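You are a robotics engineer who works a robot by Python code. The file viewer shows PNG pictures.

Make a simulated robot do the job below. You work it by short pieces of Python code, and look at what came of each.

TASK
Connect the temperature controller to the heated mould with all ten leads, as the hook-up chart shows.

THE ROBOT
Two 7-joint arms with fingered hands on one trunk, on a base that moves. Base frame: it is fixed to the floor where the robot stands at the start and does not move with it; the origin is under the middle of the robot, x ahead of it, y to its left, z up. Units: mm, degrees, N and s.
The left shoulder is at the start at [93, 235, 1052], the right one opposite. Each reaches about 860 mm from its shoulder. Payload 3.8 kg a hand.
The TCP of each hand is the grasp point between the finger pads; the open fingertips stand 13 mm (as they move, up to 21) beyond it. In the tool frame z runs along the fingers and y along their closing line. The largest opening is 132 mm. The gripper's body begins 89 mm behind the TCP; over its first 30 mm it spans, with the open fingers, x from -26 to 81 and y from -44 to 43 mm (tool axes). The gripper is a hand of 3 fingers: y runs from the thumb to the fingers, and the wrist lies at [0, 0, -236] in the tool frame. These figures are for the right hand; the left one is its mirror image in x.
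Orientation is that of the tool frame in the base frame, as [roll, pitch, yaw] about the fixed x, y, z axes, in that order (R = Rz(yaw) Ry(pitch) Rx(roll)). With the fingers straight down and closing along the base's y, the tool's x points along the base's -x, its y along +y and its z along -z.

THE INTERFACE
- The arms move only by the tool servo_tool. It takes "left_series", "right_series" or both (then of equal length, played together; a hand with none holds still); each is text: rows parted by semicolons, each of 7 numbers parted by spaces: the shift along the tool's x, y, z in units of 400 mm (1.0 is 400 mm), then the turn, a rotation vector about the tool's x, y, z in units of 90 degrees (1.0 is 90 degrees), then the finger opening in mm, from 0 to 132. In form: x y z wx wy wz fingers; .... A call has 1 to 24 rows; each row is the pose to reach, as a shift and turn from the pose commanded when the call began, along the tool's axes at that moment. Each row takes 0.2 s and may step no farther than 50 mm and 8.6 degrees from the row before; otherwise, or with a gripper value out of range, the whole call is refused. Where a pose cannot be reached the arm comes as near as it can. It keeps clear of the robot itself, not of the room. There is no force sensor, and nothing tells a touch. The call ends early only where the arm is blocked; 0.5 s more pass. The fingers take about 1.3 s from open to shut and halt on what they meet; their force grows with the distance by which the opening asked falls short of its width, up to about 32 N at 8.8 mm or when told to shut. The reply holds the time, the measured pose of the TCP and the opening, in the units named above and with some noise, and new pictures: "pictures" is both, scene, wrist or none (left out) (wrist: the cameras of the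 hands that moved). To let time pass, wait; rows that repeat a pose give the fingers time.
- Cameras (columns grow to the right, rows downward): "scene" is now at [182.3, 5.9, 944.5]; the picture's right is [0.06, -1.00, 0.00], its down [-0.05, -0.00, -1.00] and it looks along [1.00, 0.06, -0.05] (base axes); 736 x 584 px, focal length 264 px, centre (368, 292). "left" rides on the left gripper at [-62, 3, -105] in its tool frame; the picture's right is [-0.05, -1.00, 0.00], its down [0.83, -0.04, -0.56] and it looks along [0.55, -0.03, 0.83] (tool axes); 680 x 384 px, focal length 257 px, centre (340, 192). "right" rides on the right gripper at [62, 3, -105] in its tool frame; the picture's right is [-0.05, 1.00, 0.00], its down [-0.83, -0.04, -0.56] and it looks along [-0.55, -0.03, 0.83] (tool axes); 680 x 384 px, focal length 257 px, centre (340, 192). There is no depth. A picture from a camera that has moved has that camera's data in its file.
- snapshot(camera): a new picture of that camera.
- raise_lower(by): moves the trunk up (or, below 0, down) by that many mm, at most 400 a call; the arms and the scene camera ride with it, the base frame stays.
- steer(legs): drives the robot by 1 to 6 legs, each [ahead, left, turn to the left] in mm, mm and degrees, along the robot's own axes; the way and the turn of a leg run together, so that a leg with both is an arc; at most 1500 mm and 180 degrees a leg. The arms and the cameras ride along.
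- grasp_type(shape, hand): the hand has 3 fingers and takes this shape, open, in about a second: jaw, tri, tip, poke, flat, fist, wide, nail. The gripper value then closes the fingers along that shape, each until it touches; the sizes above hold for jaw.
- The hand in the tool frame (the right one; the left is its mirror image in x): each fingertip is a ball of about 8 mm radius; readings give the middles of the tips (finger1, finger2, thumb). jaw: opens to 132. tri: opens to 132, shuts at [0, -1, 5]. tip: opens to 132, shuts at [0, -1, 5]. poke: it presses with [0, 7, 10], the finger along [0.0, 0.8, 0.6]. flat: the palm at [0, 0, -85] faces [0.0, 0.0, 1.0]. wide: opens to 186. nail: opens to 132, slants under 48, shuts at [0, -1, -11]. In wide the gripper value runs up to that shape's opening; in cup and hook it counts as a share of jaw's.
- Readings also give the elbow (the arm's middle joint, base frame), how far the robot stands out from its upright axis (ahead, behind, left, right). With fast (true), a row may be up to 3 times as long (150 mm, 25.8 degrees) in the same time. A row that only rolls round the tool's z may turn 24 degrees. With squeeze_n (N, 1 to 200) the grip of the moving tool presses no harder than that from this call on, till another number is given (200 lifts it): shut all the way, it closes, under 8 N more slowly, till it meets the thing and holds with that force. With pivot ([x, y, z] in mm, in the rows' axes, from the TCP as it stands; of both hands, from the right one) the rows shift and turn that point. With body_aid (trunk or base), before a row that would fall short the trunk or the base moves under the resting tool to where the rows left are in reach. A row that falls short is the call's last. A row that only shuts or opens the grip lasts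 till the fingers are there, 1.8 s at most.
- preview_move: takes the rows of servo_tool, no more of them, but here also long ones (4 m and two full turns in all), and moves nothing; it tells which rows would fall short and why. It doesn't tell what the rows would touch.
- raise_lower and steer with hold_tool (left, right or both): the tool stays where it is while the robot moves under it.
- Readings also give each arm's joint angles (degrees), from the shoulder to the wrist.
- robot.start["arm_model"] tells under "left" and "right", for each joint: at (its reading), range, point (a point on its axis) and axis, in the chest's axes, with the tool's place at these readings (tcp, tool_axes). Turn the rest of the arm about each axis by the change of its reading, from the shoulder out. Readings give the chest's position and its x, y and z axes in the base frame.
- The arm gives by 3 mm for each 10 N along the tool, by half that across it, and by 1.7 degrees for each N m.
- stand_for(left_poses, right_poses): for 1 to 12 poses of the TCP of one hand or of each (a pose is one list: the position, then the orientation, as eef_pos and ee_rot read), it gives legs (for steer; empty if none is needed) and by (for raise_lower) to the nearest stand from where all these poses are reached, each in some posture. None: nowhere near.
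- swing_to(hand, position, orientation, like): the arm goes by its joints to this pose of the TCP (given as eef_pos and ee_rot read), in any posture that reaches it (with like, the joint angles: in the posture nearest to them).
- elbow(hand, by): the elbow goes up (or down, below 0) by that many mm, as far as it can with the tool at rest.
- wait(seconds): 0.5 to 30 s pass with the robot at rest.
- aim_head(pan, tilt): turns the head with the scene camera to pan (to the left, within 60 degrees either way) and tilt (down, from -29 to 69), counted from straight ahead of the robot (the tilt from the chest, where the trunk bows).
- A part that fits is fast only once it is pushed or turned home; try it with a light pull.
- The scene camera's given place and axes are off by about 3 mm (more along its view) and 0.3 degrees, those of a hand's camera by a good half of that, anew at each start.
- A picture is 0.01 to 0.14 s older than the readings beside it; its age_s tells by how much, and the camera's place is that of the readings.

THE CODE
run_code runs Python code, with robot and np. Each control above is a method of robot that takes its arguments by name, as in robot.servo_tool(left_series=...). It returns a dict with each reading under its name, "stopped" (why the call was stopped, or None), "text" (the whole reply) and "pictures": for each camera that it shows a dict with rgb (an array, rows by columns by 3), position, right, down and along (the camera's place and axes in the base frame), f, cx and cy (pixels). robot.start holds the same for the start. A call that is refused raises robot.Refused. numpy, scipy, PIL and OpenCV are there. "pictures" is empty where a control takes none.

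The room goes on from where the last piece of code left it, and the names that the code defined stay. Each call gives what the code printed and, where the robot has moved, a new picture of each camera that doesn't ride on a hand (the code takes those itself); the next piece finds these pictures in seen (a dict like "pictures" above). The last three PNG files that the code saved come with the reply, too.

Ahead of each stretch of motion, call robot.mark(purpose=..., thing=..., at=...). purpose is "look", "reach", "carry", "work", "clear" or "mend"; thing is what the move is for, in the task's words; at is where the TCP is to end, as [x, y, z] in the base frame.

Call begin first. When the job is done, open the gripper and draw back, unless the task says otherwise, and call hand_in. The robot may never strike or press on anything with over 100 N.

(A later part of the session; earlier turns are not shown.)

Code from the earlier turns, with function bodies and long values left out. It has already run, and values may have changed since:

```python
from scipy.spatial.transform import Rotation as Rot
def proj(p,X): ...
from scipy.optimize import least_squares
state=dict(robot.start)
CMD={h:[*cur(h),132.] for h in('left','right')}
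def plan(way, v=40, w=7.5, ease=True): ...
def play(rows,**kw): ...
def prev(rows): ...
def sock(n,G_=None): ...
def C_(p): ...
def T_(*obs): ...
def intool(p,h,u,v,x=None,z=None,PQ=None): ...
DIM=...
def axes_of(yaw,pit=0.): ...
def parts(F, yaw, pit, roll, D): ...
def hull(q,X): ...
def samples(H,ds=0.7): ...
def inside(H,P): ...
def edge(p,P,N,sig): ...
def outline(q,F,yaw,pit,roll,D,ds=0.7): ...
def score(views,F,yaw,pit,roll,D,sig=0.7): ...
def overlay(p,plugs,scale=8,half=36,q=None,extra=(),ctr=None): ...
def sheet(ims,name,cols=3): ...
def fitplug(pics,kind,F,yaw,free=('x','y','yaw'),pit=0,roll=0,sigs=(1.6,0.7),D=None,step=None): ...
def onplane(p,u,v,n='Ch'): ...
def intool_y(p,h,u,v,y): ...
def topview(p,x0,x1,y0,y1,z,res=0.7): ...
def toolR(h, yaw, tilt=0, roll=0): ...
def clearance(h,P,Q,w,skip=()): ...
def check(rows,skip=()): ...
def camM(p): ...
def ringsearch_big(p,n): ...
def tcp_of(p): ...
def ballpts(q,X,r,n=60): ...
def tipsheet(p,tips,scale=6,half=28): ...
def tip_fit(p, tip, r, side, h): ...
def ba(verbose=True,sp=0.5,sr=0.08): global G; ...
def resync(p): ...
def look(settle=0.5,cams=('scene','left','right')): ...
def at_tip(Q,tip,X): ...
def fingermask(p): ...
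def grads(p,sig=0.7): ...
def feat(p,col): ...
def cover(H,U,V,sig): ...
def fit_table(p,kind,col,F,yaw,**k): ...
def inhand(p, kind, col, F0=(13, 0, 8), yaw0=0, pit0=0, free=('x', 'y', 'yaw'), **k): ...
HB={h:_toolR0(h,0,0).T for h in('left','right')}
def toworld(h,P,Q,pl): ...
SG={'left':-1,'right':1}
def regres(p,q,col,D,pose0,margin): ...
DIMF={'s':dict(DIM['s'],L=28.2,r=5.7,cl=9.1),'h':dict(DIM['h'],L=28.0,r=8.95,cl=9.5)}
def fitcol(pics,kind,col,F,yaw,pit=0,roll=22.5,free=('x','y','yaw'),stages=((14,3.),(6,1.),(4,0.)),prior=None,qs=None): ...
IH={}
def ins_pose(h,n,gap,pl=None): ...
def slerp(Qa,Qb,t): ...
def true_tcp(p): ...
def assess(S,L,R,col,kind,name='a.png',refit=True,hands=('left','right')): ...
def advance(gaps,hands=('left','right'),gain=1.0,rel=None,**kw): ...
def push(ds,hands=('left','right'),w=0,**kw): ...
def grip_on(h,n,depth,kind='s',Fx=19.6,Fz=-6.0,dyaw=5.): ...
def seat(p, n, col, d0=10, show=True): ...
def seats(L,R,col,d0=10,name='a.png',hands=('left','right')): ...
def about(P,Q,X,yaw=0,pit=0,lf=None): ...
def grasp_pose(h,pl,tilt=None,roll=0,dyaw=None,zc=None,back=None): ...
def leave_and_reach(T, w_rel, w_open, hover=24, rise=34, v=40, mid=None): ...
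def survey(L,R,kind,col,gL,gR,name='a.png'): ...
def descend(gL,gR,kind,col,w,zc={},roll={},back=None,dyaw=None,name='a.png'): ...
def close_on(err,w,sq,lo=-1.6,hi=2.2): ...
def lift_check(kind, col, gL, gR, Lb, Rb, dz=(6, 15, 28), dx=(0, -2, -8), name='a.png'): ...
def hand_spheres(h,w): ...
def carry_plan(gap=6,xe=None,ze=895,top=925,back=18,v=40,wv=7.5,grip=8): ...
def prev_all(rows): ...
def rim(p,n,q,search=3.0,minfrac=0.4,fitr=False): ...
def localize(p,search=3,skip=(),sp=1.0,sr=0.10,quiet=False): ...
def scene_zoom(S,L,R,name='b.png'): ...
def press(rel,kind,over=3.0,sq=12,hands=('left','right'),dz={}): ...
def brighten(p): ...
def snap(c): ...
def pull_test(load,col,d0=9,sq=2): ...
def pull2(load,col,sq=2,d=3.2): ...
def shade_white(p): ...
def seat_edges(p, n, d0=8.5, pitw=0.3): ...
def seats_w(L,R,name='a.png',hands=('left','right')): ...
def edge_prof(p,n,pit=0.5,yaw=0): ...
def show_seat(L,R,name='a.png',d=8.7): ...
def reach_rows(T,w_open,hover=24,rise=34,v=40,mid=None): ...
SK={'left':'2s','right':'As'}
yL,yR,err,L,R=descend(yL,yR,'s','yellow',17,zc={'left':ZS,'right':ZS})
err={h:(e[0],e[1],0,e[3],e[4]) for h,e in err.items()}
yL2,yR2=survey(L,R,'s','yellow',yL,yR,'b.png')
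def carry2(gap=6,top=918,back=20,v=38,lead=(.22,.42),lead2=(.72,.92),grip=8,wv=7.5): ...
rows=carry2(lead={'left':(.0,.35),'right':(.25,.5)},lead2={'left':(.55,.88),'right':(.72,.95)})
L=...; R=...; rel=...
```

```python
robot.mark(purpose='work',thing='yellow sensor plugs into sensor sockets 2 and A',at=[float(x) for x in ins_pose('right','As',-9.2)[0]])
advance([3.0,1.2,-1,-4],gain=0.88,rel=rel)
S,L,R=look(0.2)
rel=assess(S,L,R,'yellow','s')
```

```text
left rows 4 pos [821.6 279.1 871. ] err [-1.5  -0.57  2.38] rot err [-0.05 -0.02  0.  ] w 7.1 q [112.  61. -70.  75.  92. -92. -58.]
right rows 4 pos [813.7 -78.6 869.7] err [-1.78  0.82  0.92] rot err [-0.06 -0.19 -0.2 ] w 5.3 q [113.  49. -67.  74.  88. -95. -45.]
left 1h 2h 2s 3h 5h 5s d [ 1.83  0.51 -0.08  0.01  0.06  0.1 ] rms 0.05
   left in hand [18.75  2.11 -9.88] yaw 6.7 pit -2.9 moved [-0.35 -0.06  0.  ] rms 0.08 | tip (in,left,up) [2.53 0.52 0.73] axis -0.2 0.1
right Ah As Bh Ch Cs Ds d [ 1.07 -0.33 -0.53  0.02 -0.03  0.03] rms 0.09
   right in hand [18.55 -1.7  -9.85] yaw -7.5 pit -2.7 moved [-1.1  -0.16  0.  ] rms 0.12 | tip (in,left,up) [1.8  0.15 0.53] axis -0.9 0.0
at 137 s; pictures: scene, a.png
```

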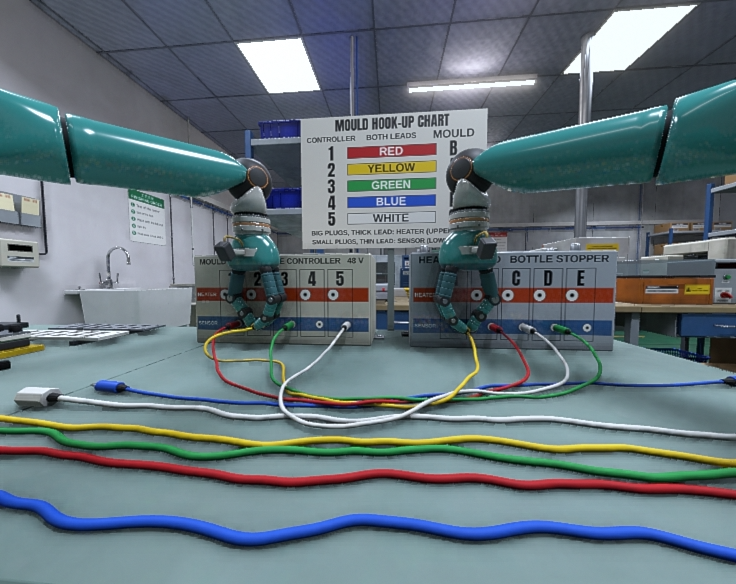

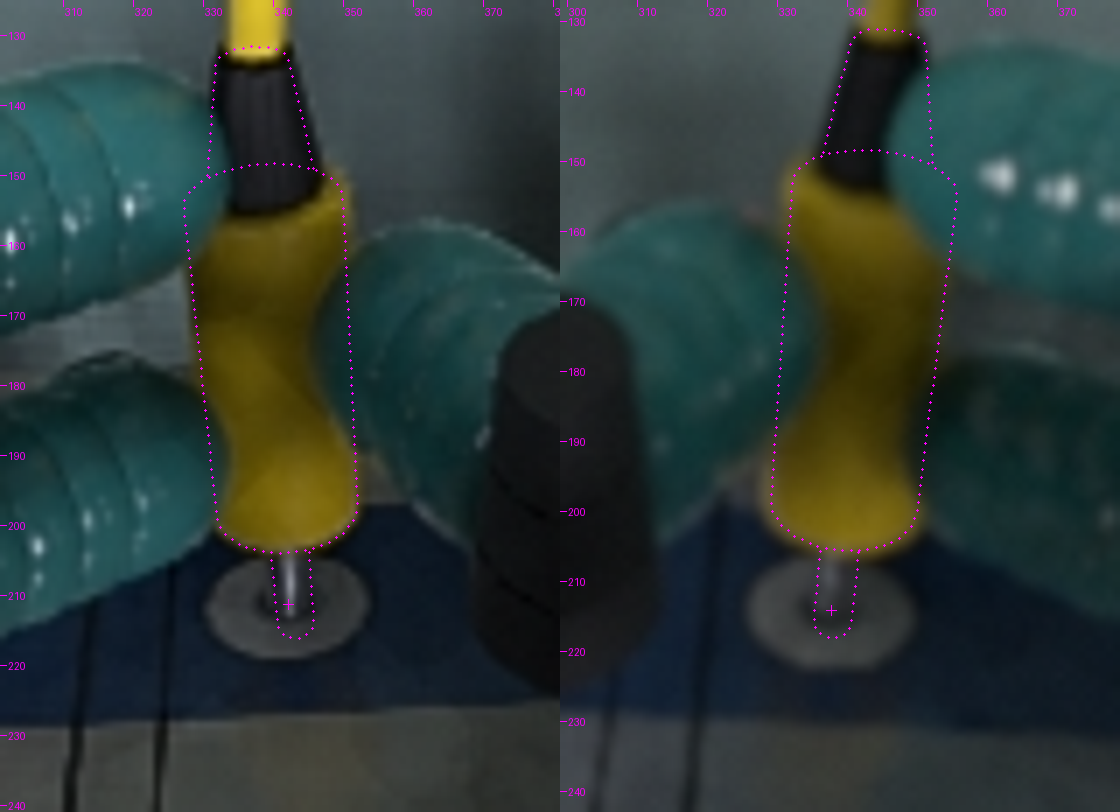

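```python
aim=press(rel,'s',over=3.0,sq=11,dz={'left':-0.6,'right':-1.0})
S,L,R=look(0.2)
d=seats(L,R,'yellow',8)
load={h:(aim[h]-CMD[h][0])@sock(SK[h])[1] for h in aim};print(load)
```

```text
left rows 4 pos [831.1 280.5 871.7] err [-0.55  0.9   3.11] rot err [-0.18 -0.13  0.09] w 5.2 q [112.  60. -72.  72.  92. -91. -60.]
right rows 4 pos [823.7 -78.8 869.5] err [-1.06  0.14  1.33] rot err [ 0.07 -0.17  0.11] w 4.2 q [114.  48. -70.  71.  89. -93. -47.]
left 1h 2h 3h 4s 5h 5s d [ 2.85 -0.37 -0.72  0.03 -0.   -0.04] rms 0.06
   left 2s depth 7.2 of 13, yaw -2.5, pitch 0.3 F in hand [ 13.8    1.11 -12.39]
right Ah Bh Ch Cs Ds d [-0.61 -0.2   0.8   0.07 -0.1   0.02] rms 0.13
   right As depth -0.5 of 13, yaw -0.3, pitch 1.3 F in hand [  5.65  -0.48 -10.46]
{'left': np.float64(0.0836734642752729), 'right': np.float64(-0.14536270344395888)}
at 139 s; pictures: scene, a.png
```

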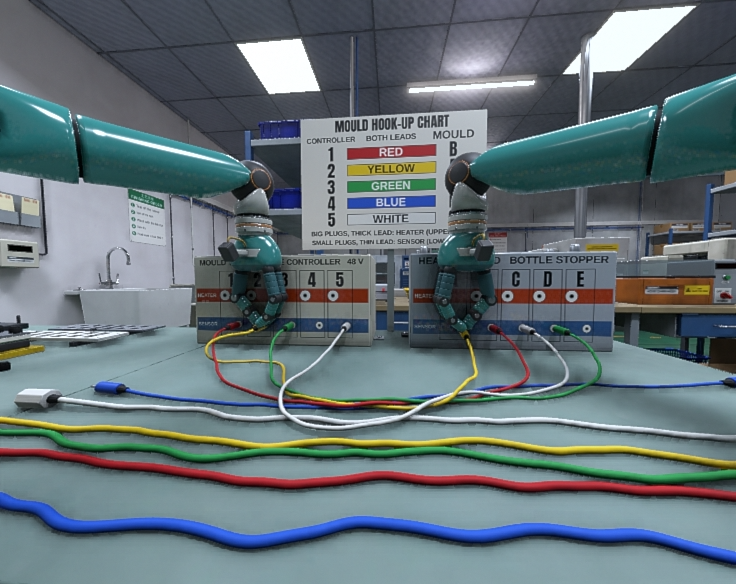

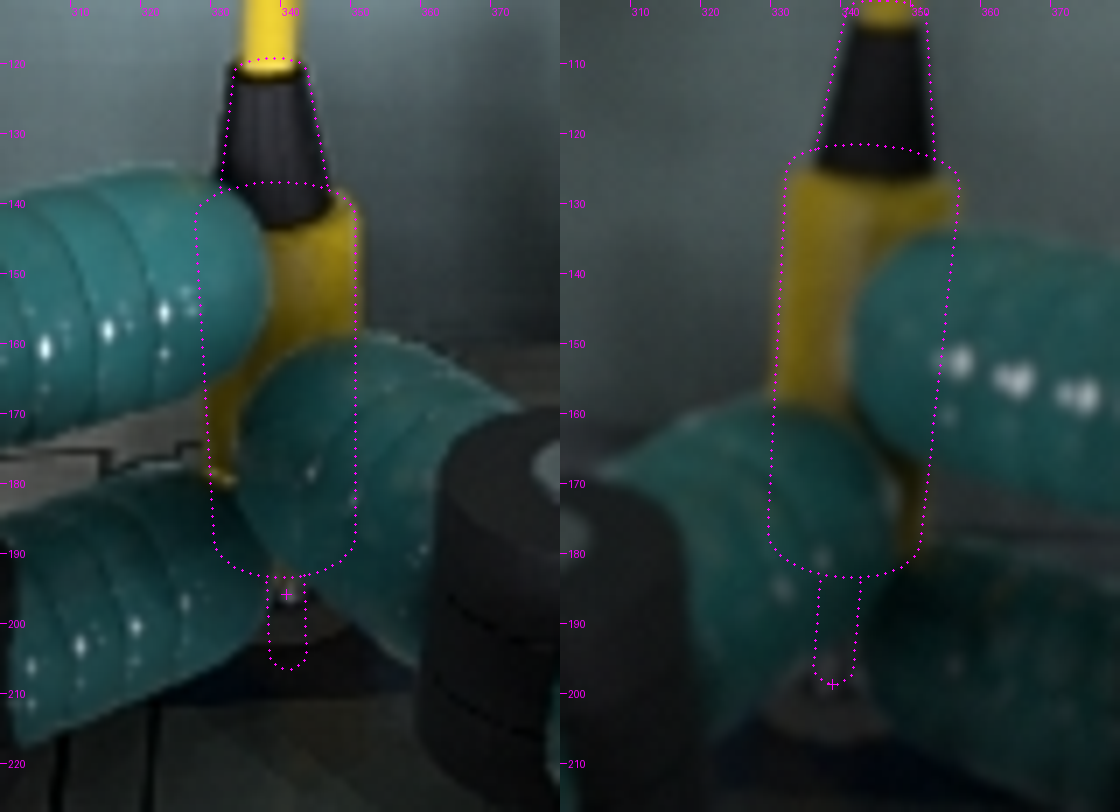

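```python
print(state['left_fingertips'],state['right_fingertips'],CMD)
def seat2(p,S,n,col,x0):
    kind=n[1];X,nr,lf=sock(n);D=DIMF[kind];pin=DIM[kind]['pin'];ys=np.degrees(np.arctan2(nr[1],nr[0]))
    def pose(x): return X-axes_of(ys+x[1],x[2])[0]*(pin-x[0]),ys+x[1],x[2],22.5
    x=np.array(x0,float)
    for mg,sg in((12,2.5),(6,1.),(4,0.)):
        rs=regres(p,C_(p),col,D,pose(x),mg);r2=regres(S,C_(S),col,D,pose(x),4)
        f=lambda x:np.r_[rs(pose(x),sg),2*r2(pose(x),sg/2.5)]
        s=least_squares(f,x,jac=lambda x:np.array([(f(x+e)-f(x-e))/0.1 for e in np.eye(3)*0.05]).T,max_nfev=15);x=s.x
    return x,pose(x)+(DIM[kind],),np.sqrt((s.fun**2).mean())
ims=[];im2=[]
for p,x0 in((L,(7,-2,3)),(R,(3,0,12))):
    h=p['cam'];x,w,s=seat2(p,S,SK[h],'yellow',x0);print(h,x,s,w[0])
    ims.append(overlay(p,[w],7,(40,62),ctr=proj(C_(p),w[0])-[0,25]));im2.append(overlay(S,[w],16,(22,18)))
sheet(ims,'a.png',2);sheet(im2,'b.png',2)
```

```text
[[-11.7, 9.6, 2.6], [11.7, 8.8, 5.3], [1.0, -6.4, 0.3]] [[12.2, 8.1, 4.3], [-11.9, 6.5, 4.0], [0.0, -6.2, 2.1]] {'left': [array([831.57, 280.01, 871.6 ]), array([[ 0.99, -0.14,  0.05],
       [-0.14, -0.99, -0.  ],
       [ 0.05, -0.  , -1.  ]]), 0], 'right': [array([824.91, -78.9 , 869.84]), array([[-0.99, -0.09,  0.05],
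       [-0.09,  1.  , -0.  ],
       [-0.05, -0.01, -1.  ]]), 0]}
left [ 7.8  -2.47  1.87] 0.13530912602757206 [846.6  279.08 859.84]
right [ 2.78 -0.36 18.46] 0.16374277018144112 [834.95 -78.95 856.78]
at 139 s; pictures: a.png, b.png
```

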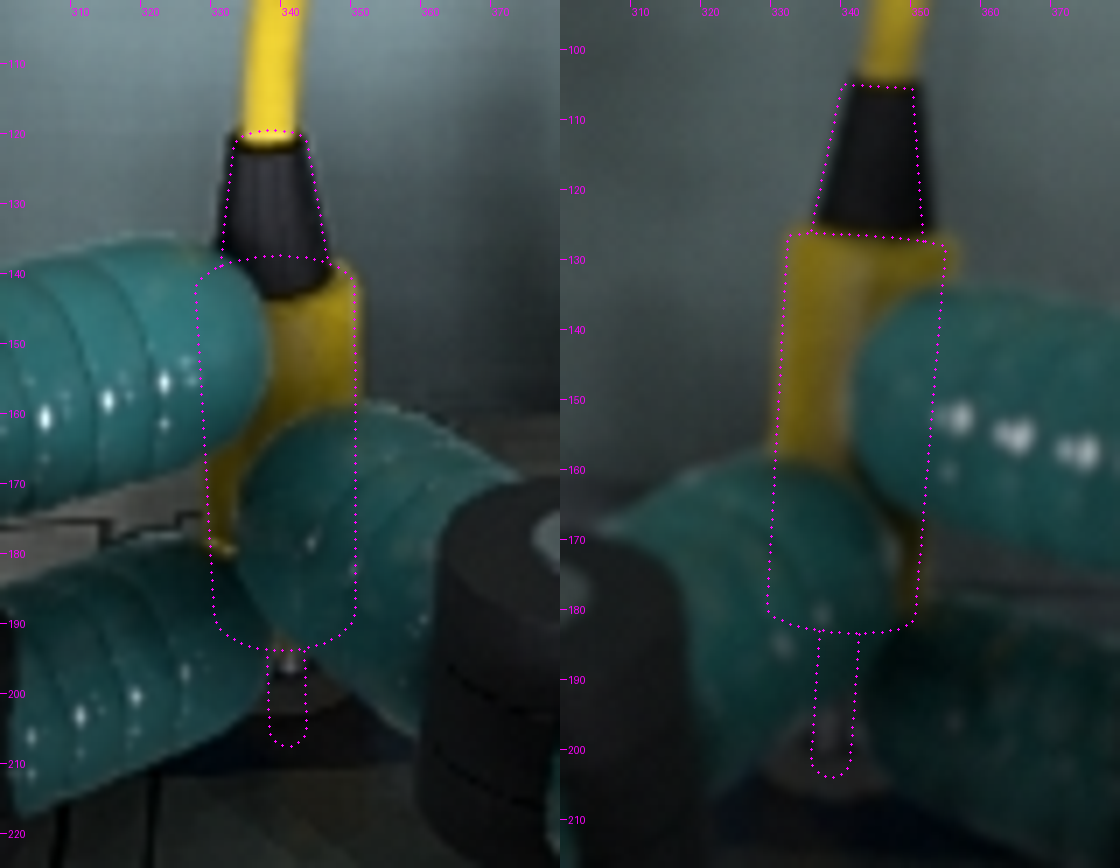

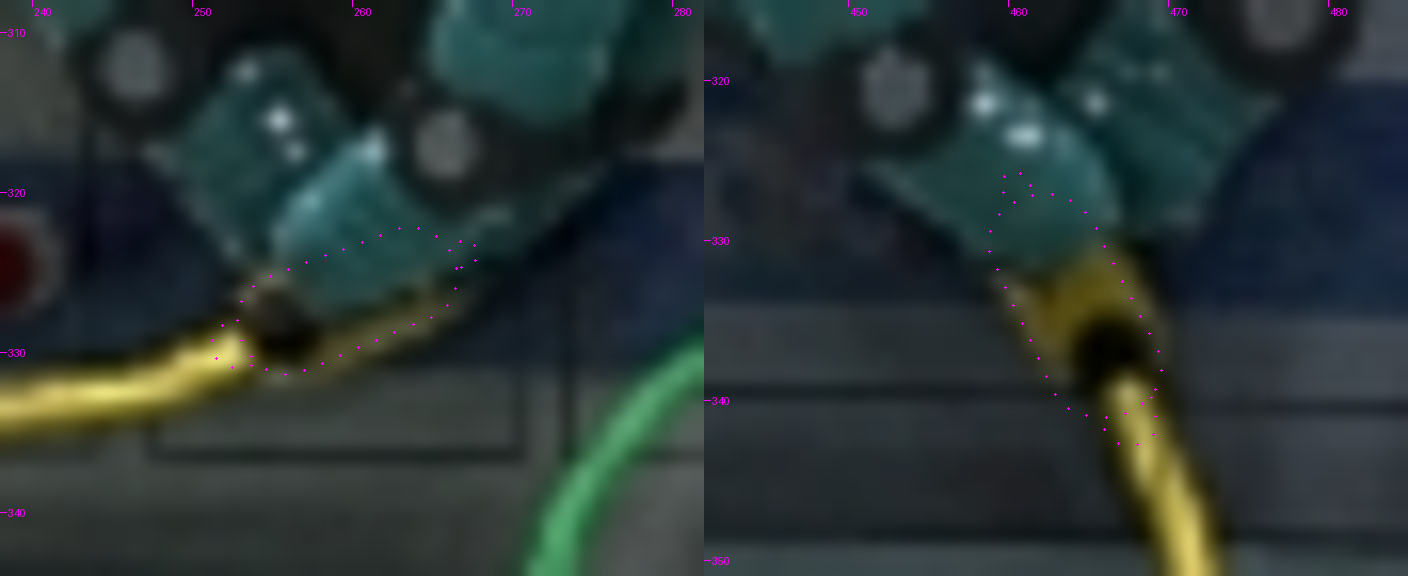

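```python
robot.mark(purpose='mend',thing='yellow sensor plugs: take a new hold after the slip',at=[818.,-79.,858.])
push([0],w=20,squeeze_n=200)
S,L,R=look(0.2)
ims=[];im2=[];XS={}
for p,x0 in((L,(7.8,-2,2)),(R,(3,0,16))):
    h=p['cam'];localize(p,skip=(SK[h],));CMD[h][:2]=true_tcp(p);x,w,s=seat2(p,S,SK[h],'yellow',x0);print(h,x,s,w[0]);XS[h]=(x,w)
    ims.append(overlay(p,[w],7,(40,62),ctr=proj(C_(p),w[0])-[0,25]));im2.append(overlay(S,[w],16,(22,18)))
sheet(ims,'a.png',2);sheet(im2,'b.png',2)
```

```text
left rows 1 pos [832.4 280.6 869.3] err [ 0.83  0.59 -2.3 ] rot err [-0.04 -0.29  0.17] w 20.0 q [112.  60. -72.  72.  92. -91. -60.]
right rows 1 pos [825.2 -78.8 868.7] err [ 0.29  0.1  -1.14] rot err [-0.06 -0.1   0.05] w 20.3 q [114.  48. -70.  71.  89. -93. -47.]
left 1h 2h 2s 3h 5h 5s d [ 1.81  0.32  0.73 -0.   -0.02 -0.05] rms 0.05
left [ 8.37 -1.51  1.73] 0.15993684680971496 [847.16 278.96 859.87]
right Ah As Bh Ch Cs Ds d [ 1.11 -0.55  0.25  0.03 -0.03 -0.01] rms 0.08
right [ 2.66 -1.5   9.78] 0.17965568849606492 [834.46 -78.74 858.26]
at 140 s; pictures: scene, a.png, b.png
```

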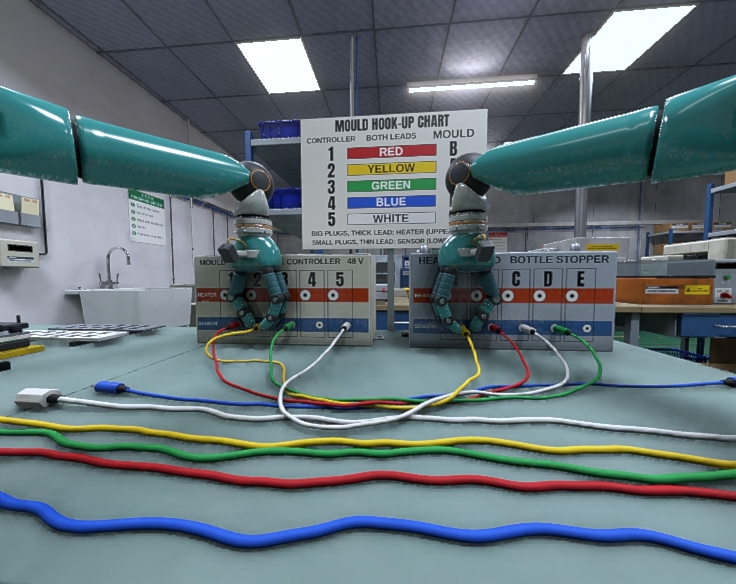

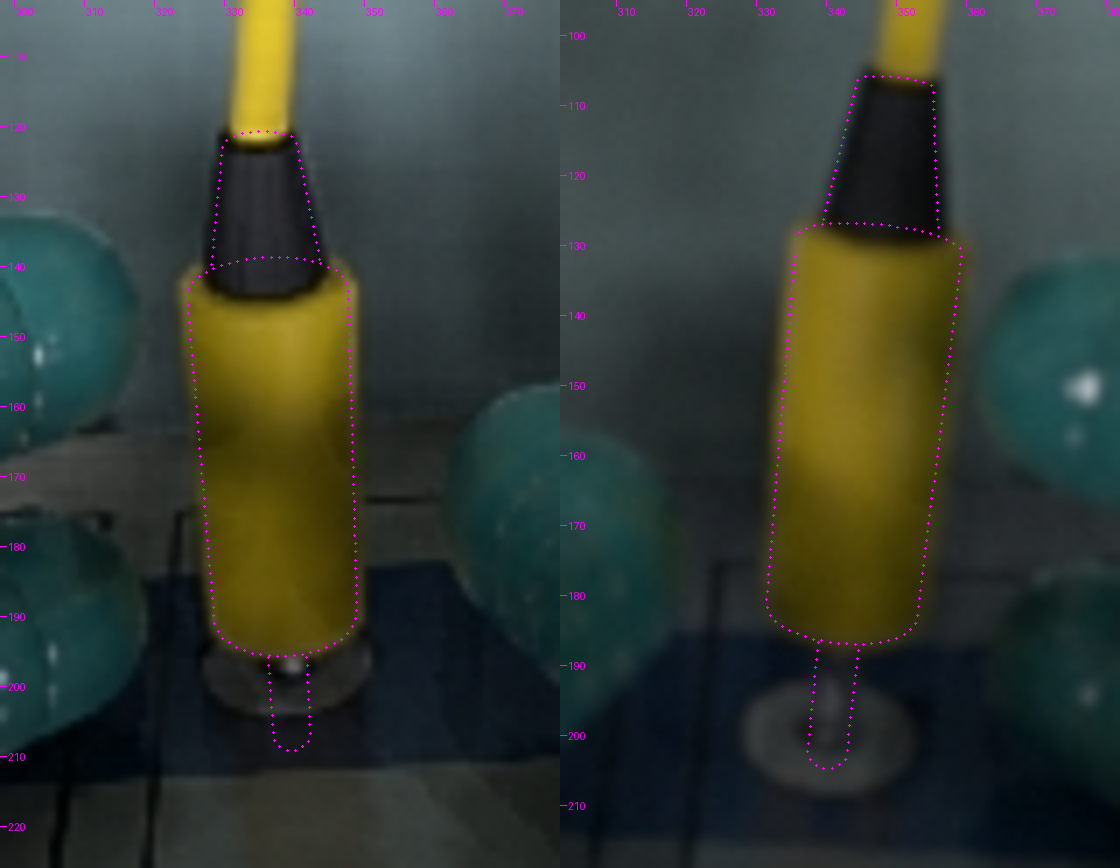

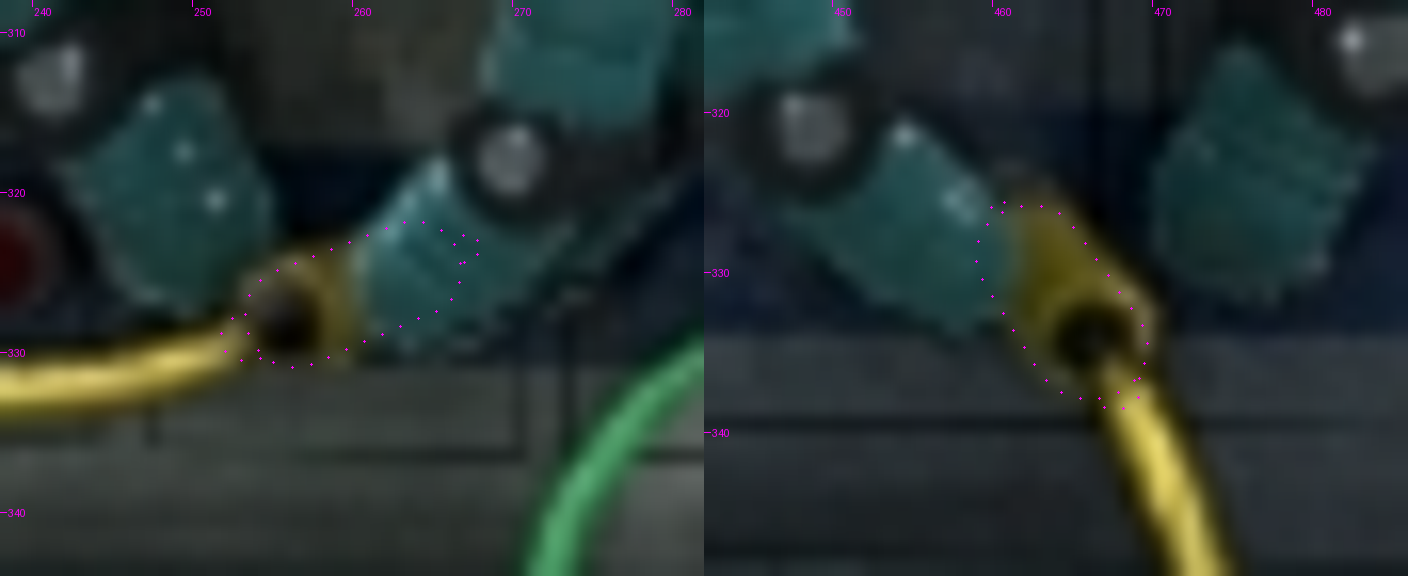

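```python
rows={}
for h,pit in(('left',-4.),('right',-1.)):
    x,w=XS[h];dy=4.;Fx=18.8;pl=(np.array([Fx,-SG[h]*(0.5+Fx*np.tan(np.radians(dy))),-5.6 if h=='left' else -4.6]),-SG[h]*dy,pit,22.5,DIM['s'])
    A=np.array(axes_of(w[1] if h=='right' else -1.19,w[2]-(1.0 if h=='right' else 1.7))).T;Bm=np.array(axes_of(pl[1],pl[2])).T;W=A@Bm.T;P=w[0]-W@pl[0];Q=W@HB[h].T;IH[h]=pl
    print(h,P-CMD[h][0],np.degrees(Rot.from_matrix(Q@CMD[h][1].T).as_rotvec()),clearance(h,P,Q,19,skip=()))
    rows[h]=[(CMD[h][0]+(P-CMD[h][0])*t,slerp(CMD[h][1],Q,t),20) for t in(.55,.92,1)]
play(rows)
S,L,R=look(0.2)
ims=[];im2=[]
for p in(L,R):
    h=p['cam'];localize(p,skip=(SK[h],));CMD[h][:2]=true_tcp(p);x,w,s=seat2(p,S,SK[h],'yellow',XS[h][0]);P,Q=true_tcp(p);W=Q@HB[h];print(h,x,s,'F in hand',W.T@(w[0]-P),'axis',W.T@axes_of(w[1],w[2])[0]);XS[h]=(x,w)
    ims.append(overlay(p,[w],7,(40,62),ctr=proj(C_(p),w[0])-[0,25]));im2.append(overlay(S,[w],16,(22,18)))
sheet(ims,'a.png',2);sheet(im2,'b.png',2)
```

```text
left [-4.56 -2.   -5.54] [-0.14 -0.65  2.85] {'table': np.float64(29.617137842625993), 'ctl': np.float64(3.1977996346543662), 'mould': np.float64(215.36173416672827), 'plugs': np.float64(11.84107327143311)}
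right [-10.13   2.4   -8.9 ] [ 0.22 -6.65 -4.12] {'table': np.float64(23.812641936179375), 'ctl': np.float64(106.89194140584287), 'mould': np.float64(9.634963360638029), 'plugs': np.float64(13.826572417811743)}
left rows 3 pos [827.2 278.4 863.8] err [-0.72 -0.46 -0.33] rot err [0.16 0.51 0.01] w 19.7 q [112.  60. -72.  75.  91. -90. -56.]
right rows 3 pos [813.2 -77.1 858.7] err [-1.92  0.23 -0.88] rot err [-0.02  0.46  0.02] w 20.3 q [112.  52. -70.  83.  84. -89. -35.]
left 1h 2h 3h 4s 5s d [ 1.63 -0.34 -0.57  0.02  0.03  0.06] rms 0.07
left [ 8.41 -1.59  1.15] 0.21251307818253898 F in hand [19.24  1.9  -3.97] axis [ 1.    0.04 -0.04]
right Ah As Bh Ch Cs Dh Ds d [ 1.73 -0.1   1.12  0.04 -0.05 -0.06] rms 0.09
right [ 3.9  -2.01 12.12] 0.14486255984889324 F in hand [20.23 -1.63 -4.  ] axis [ 1.   -0.08  0.05]
at 141 s; pictures: scene, a.png, b.png
```

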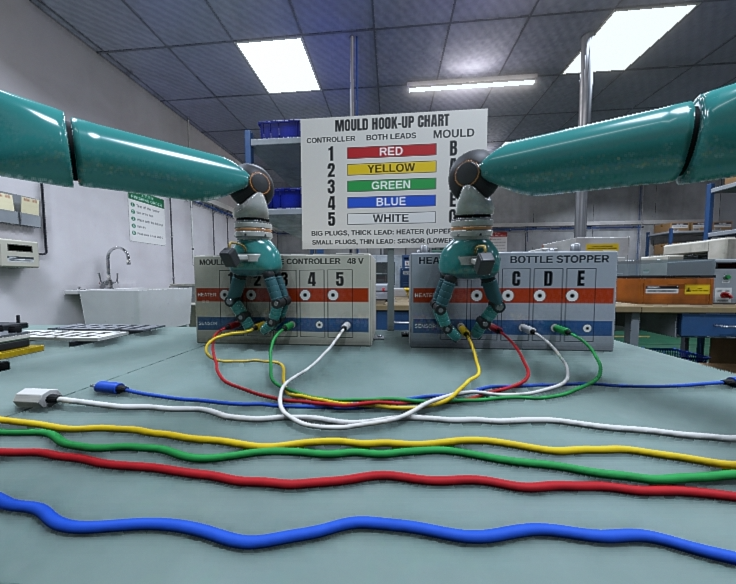

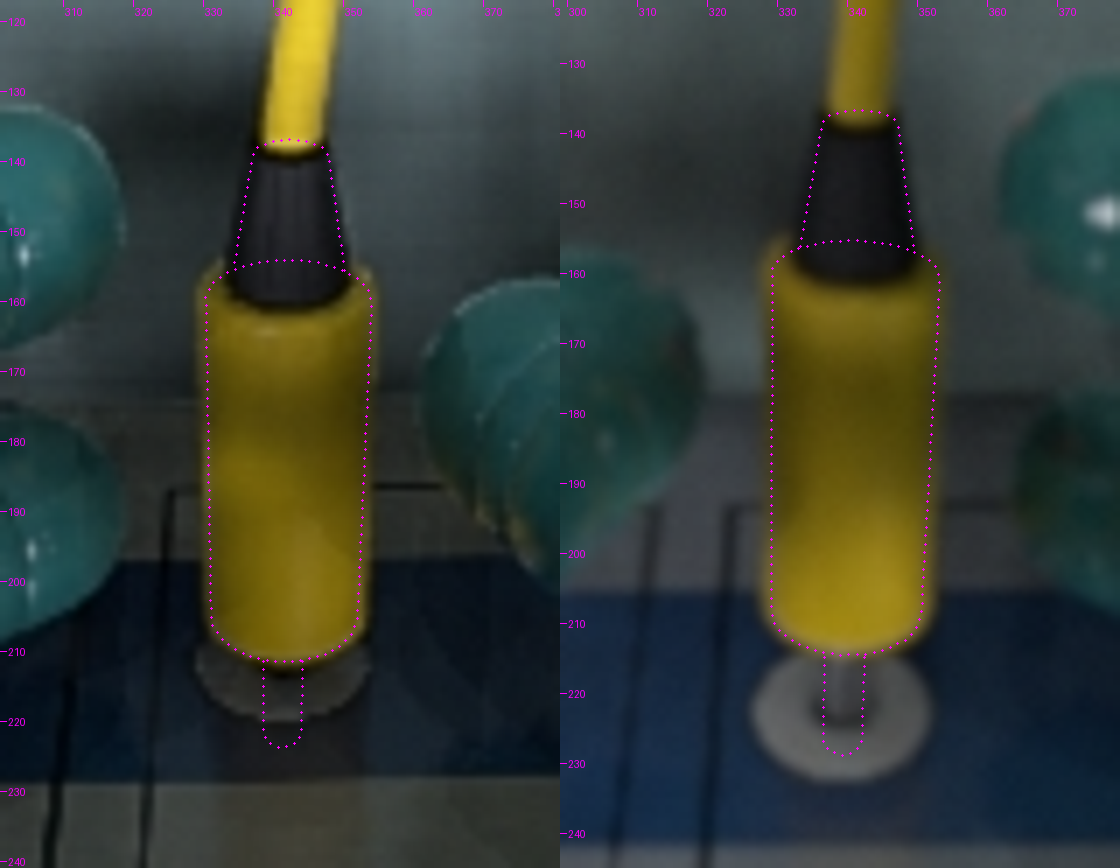

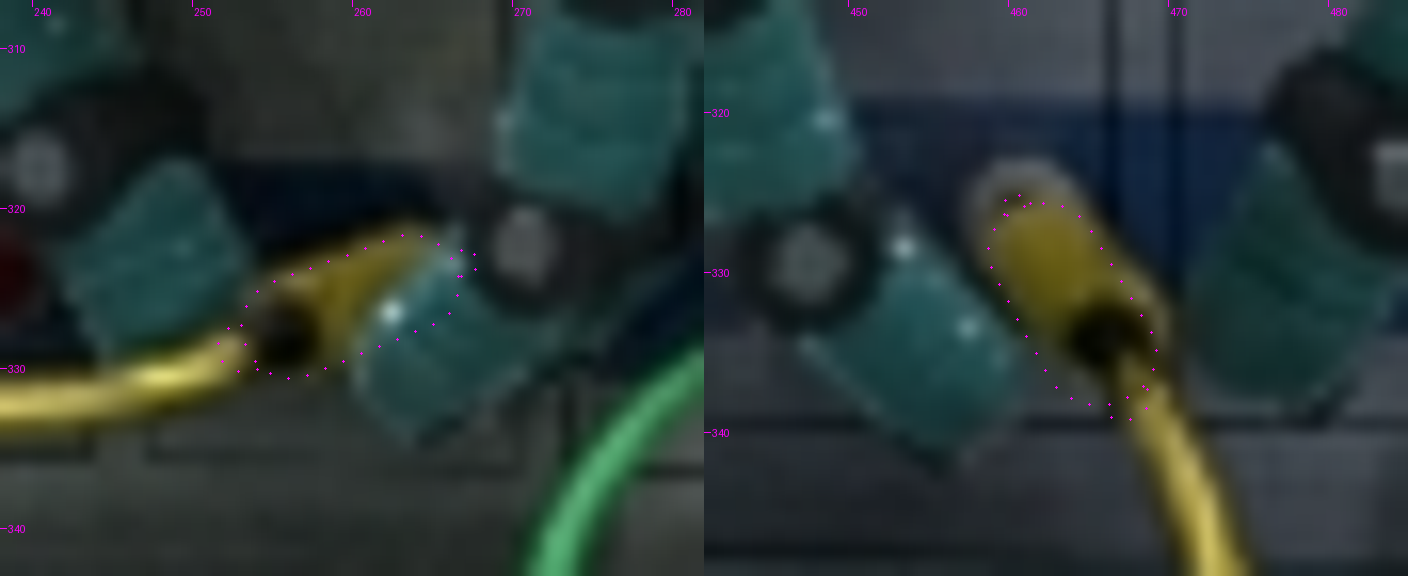

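```python
push([0],squeeze_n=16)
IH['right']=(np.array([19.8,-1.7,-3.9]),-5.0,-1.5,22.5,DIM['s'])
P,Q=ins_pose('right','As',-3.8);print(P-CMD['right'][0],np.degrees(Rot.from_matrix(Q@CMD['right'][1].T).as_rotvec()),clearance('right',*ins_pose('right','As',-9.5),8))
h='right';play({h:[(CMD[h][0]+(P-CMD[h][0])*t,slerp(CMD[h][1],Q,t),0) for t in(.45,.85,1)]})
S,L,R=look(0.2)
ims=[];im2=[]
for p in(L,R):
    h=p['cam'];localize(p,skip=(SK[h],));CMD[h][:2]=true_tcp(p);x,w,s=seat2(p,S,SK[h],'yellow',(XS[h][0][0],0,0));P,Q=true_tcp(p);W=Q@HB[h];print(h,x,s,'F in hand',W.T@(w[0]-P),'axis',W.T@axes_of(w[1],w[2])[0]);XS[h]=(x,w)
    ims.append(overlay(p,[w],7,(40,62),ctr=proj(C_(p),w[0])-[0,25]));im2.append(overlay(S,[w],16,(22,18)))
sheet(ims,'a.png',2);sheet(im2,'b.png',2)
```

```text
left rows 1 pos [827.  278.8 863.8] err [-0.66 -0.03  1.11] rot err [0.02 0.01 0.07] w 5.6 q [112.  60. -72.  75.  91. -90. -56.]
right rows 1 pos [812.9 -76.6 858.5] err [-2.21  0.92 -0.26] rot err [0.13 0.11 0.18] w 7.1 q [112.  52. -70.  83.  84. -89. -36.]
[ 0.36 -1.12  4.63] [0.25 7.83 2.52] {'table': np.float64(29.452672193098124), 'ctl': np.float64(109.2287772670257), 'mould': np.float64(-2.516851111565849), 'plugs': np.float64(18.824188674788747)}
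right rows 3 pos [815.5 -78.  863.1] err [ 0.03  0.64 -0.29] rot err [0.12 0.2  0.19] w 7.1 q [113.  48. -69.  72.  90. -94. -45.]
left 1h 2h 3h 4s 5s d [ 1.49 -0.43 -0.59  0.02  0.06  0.06] rms 0.05
left [10.11  1.87  5.18] 0.17343261508364322 F in hand [21.21  1.54 -4.27] axis [0.99 0.1  0.03]
right Ah As Bh Ch Cs Ds d [-0.55  0.11 -0.6  -0.01 -0.01 -0.02] rms 0.09
right [ 3.91 -3.26 -1.98] 0.16743242305614947 F in hand [19.47 -2.06 -3.11] axis [ 0.99 -0.14 -0.06]
at 143 s; pictures: scene, a.png, b.png
```

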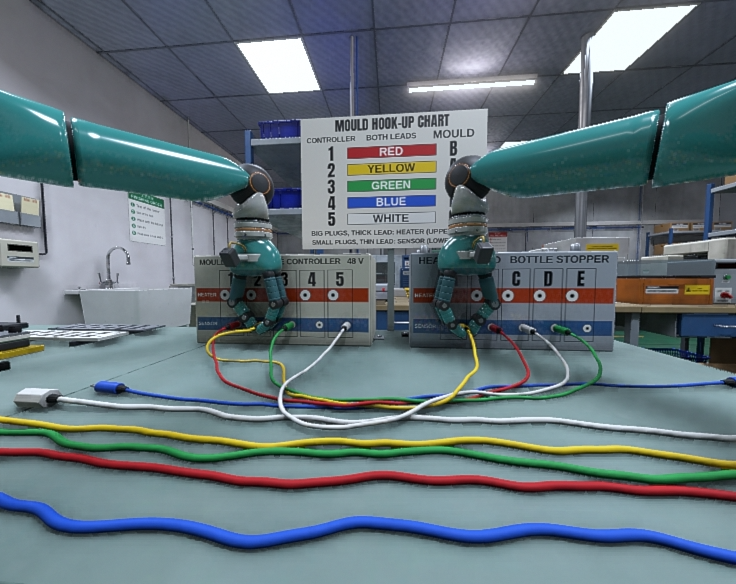

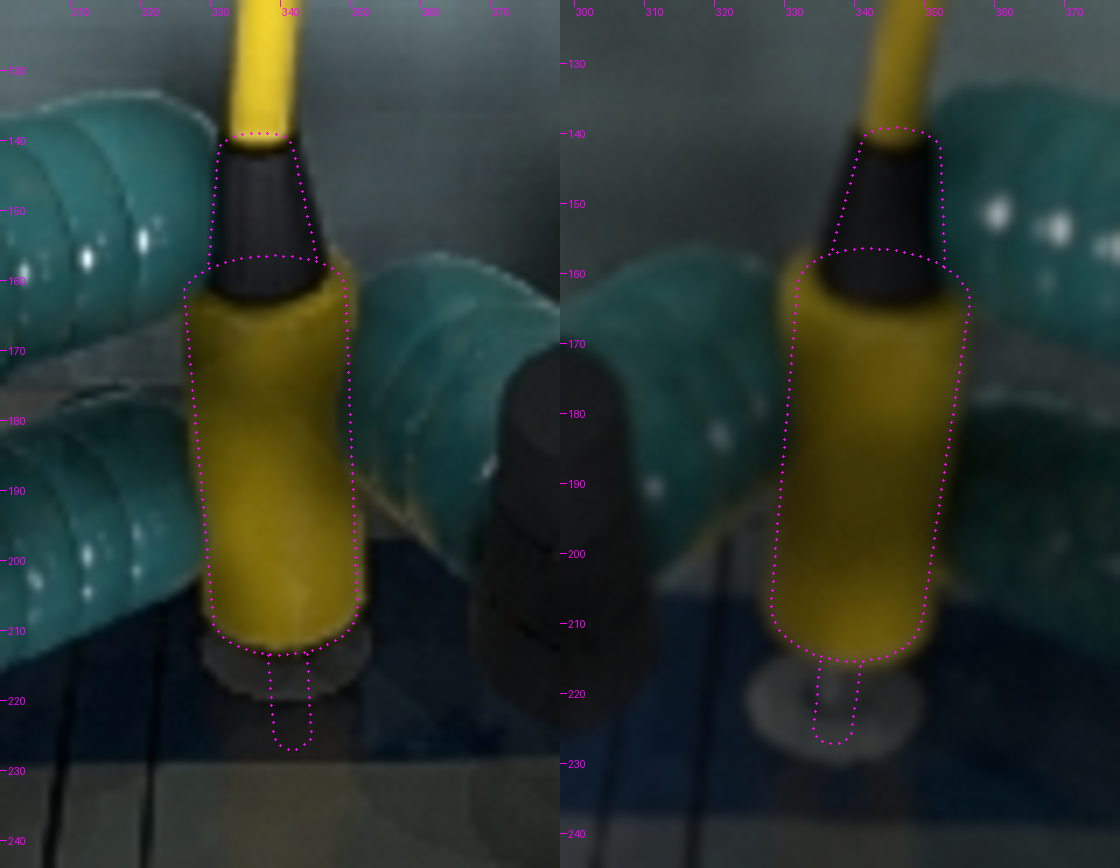

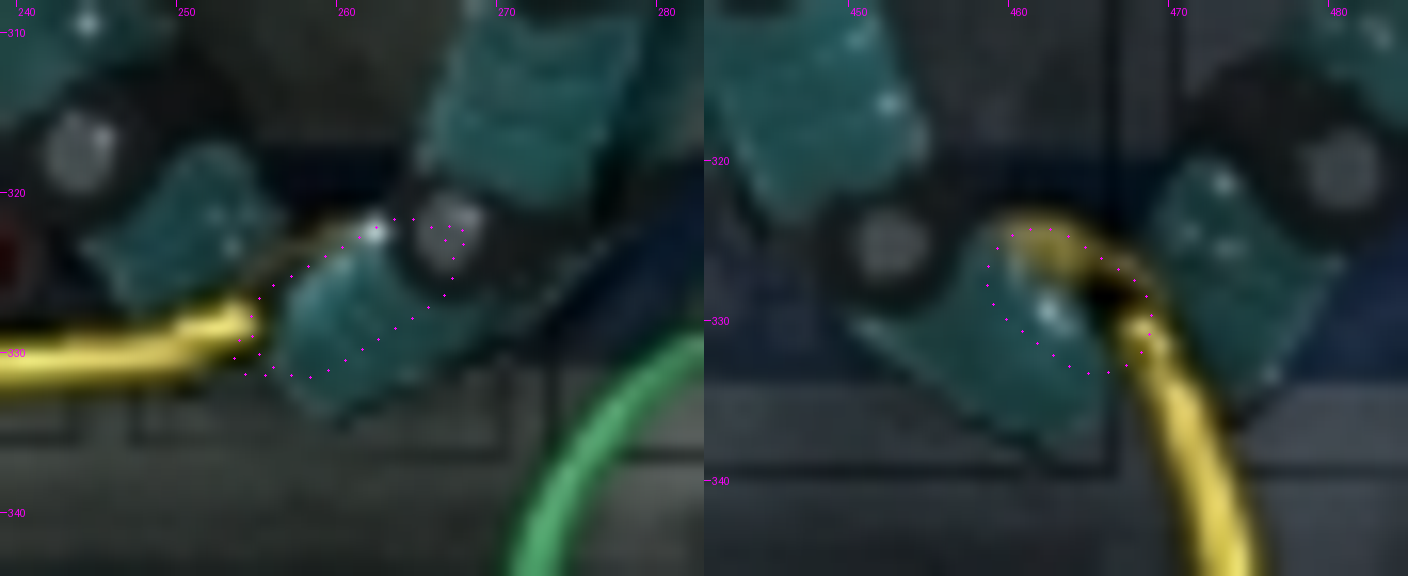

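```python
robot.mark(purpose='work',thing='yellow sensor plugs: press home in sockets 2 and A',at=[821.,-78.,862.])
IH['right']=(np.array([19.5,-2.0,-3.6]),-6.0,-4.3,22.5,DIM['s'])
print(clearance('right',*ins_pose('right','As',-9.5),8),ins_pose('right','As',-3.9)[0]-CMD['right'][0],clearance('left',CMD['left'][0]+[1,0,0],CMD['left'][1],8))
nl=sock('2s')[1]
rows={'right':[ins_pose('right','As',-g)+(0,) for g in(4.6,7.5,10.5,12.7)],'left':[(CMD['left'][0]+nl*t,CMD['left'][1],0) for t in(.5,1.8,3.2,4.0)]}
play(rows);aim={h:rows[h][-1][0] for h in SG}
S,L,R=look(0.2)
d=seats(L,R,'yellow',9);load={h:(aim[h]-CMD[h][0])@sock(SK[h])[1] for h in aim};print(load)
for p in(L,R): print(edge_prof(p,SK[p['cam']]))
```

```text
{'table': np.float64(27.558136242703767), 'ctl': np.float64(109.51955059406183), 'mould': np.float64(2.421443985124963), 'plugs': np.float64(18.197726901464225)} [-0.23 -0.9  -0.83] {'table': np.float64(28.314423358066392), 'ctl': np.float64(1.6469250362671843), 'mould': np.float64(218.7685695326324), 'plugs': np.float64(14.250425080582282)}
right rows 4 pos [820.  -79.3 861.7] err [-4.52 -0.46 -0.43] rot err [ 0.13  0.29 -0.12] w 6.8 q [113.  49. -69.  74.  88. -92. -45.]
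left rows 4 pos [827.6 278.2 863.5] err [-3.82 -0.84  0.78] rot err [ 0.02  0.28 -0.01] w 6.5 q [112.  60. -72.  73.  92. -90. -56.]
left 1h 2h 3h 4s 5s d [ 1.17 -0.46 -0.89  0.02  0.01  0.07] rms 0.05
   left 2s depth 9.0 of 13, yaw 3.0, pitch 1.5 F in hand [19.49  1.81 -3.64]
right Ah Bh Ch Cs Ds d [ 1.31 -0.17  0.87  0.05 -0.04  0.04] rms 0.14
   right As depth 8.7 of 13, yaw -2.4, pitch 0.5 F in hand [19.76 -1.98 -3.81]
{'left': np.float64(3.357885695301522), 'right': np.float64(4.252131602027601)}
(array([8.9, 7.7, 7.5]), array([0.83, 0.85, 1.29], dtype=float32))
(array([9. , 7.6, 7.9]), array([0.47, 0.77, 1.09], dtype=float32))
at 144 s; pictures: scene, a.png
```

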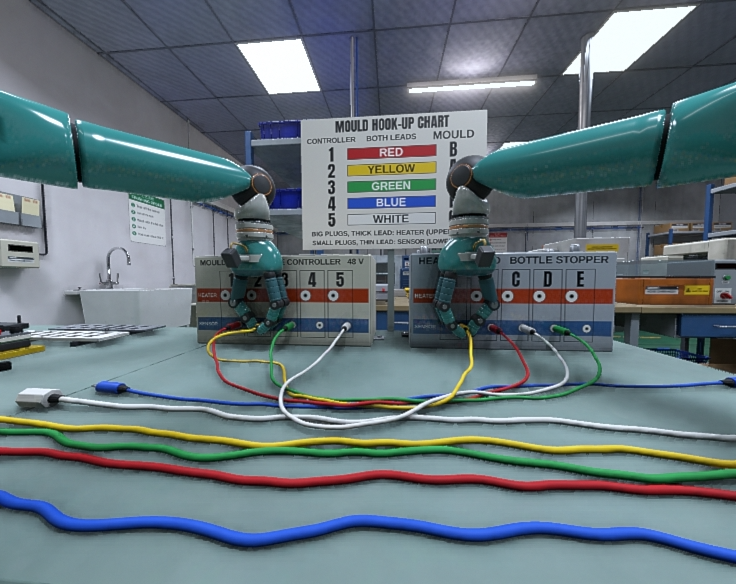

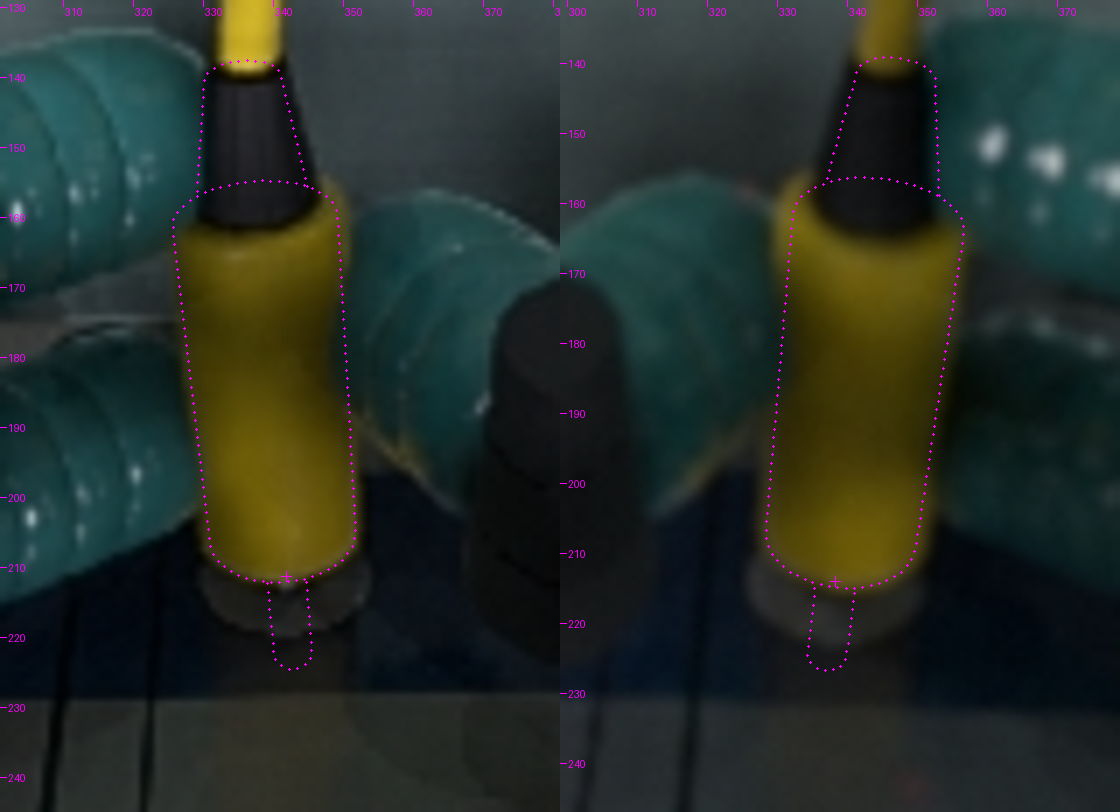

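```python
S,L,R=pull2(load,'yellow sensor',d=2.6)
d=seats(L,R,'yellow',8.7,name='b.png')
for p in(L,R): print(edge_prof(p,SK[p['cam']]))
if min(d.values())>7.8:
    robot.mark(purpose='clear',thing='yellow sensor plugs: let go',at=[float(x) for x in CMD['right'][0]])
    push([0],w=19,squeeze_n=200);S,L,R=look(0.2);d=seats(L,R,'yellow',8.7)
    for p in(L,R): print(edge_prof(p,SK[p['cam']]))
```

```text
left rows 1 pos [827.4 277.9 863.7] err [-1.45 -0.7   1.24] rot err [ 0.03 -0.24  0.01] w 6.3 q [112.  60. -72.  74.  91. -90. -56.]
right rows 1 pos [819.7 -79.2 861.6] err [-1.37 -0.57 -0.82] rot err [ 0.12 -0.41 -0.06] w 7.3 q [113.  49. -69.  75.  88. -92. -44.]
left rows 2 pos [826.9 277.8 862. ] err [ 0.65 -0.85 -0.46] rot err [-0.09 -0.43  0.21] w 6.5 q [112.  60. -72.  75.  91. -90. -55.]
right rows 2 pos [819.1 -78.1 862.8] err [0.63 0.47 0.38] rot err [ 0.12 -0.41 -0.06] w 7.8 q [113.  50. -69.  75.  88. -92. -44.]
left 1h 2h 3h 4s 5s d [ 1.88 -0.41  0.39  0.01  0.06 -0.01] rms 0.05
   left 2s depth 8.5 of 13, yaw 2.5, pitch 1.5 F in hand [19.79  2.06 -3.37]
right Ah Bh Ch Cs Ds d [ 0.47 -0.69  1.31  0.04 -0.01  0.02] rms 0.14
   right As depth 9.0 of 13, yaw -1.7, pitch 0.6 F in hand [20.89 -2.11 -4.71]
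(array([8.6, 7.1, 7. ]), array([0.76, 0.86, 1.31], dtype=float32))
(array([9.3, 8. , 8.3]), array([0.49, 0.82, 1.14], dtype=float32))
left rows 1 pos [826.5 277.2 862.6] err [-0.76 -1.21  0.58] rot err [0.13 0.04 0.2 ] w 18.6 q [111.  60. -72.  75.  91. -90. -55.]
right rows 1 pos [817.3 -78.5 863.6] err [-2.02  0.1   0.47] rot err [ 0.08 -0.1   0.03] w 17.3 q [113.  50. -69.  75.  88. -92. -44.]
left 1h 2h 3h 4s 5s d [ 2.71 -0.34  0.93  0.04 -0.05  0.04] rms 0.07
   left 2s depth 8.7 of 13, yaw 0.5, pitch 1.3 F in hand [20.7   2.54 -2.93]
right Ah Bh Ch Cs Ds d [ 0.92 -0.66  1.45  0.03 -0.02 -0.03] rms 0.11
   right As depth 8.4 of 13, yaw -1.6, pitch 1.1 F in hand [21.14 -2.14 -5.39]
(array([8.7, 7.2, 7.3]), array([0.71, 1.28, 2.39], dtype=float32))
(array([8.8, 7. , 7.4]), array([0.45, 0.8 , 1.09], dtype=float32))
at 147 s; pictures: scene, b.png, a.png
```

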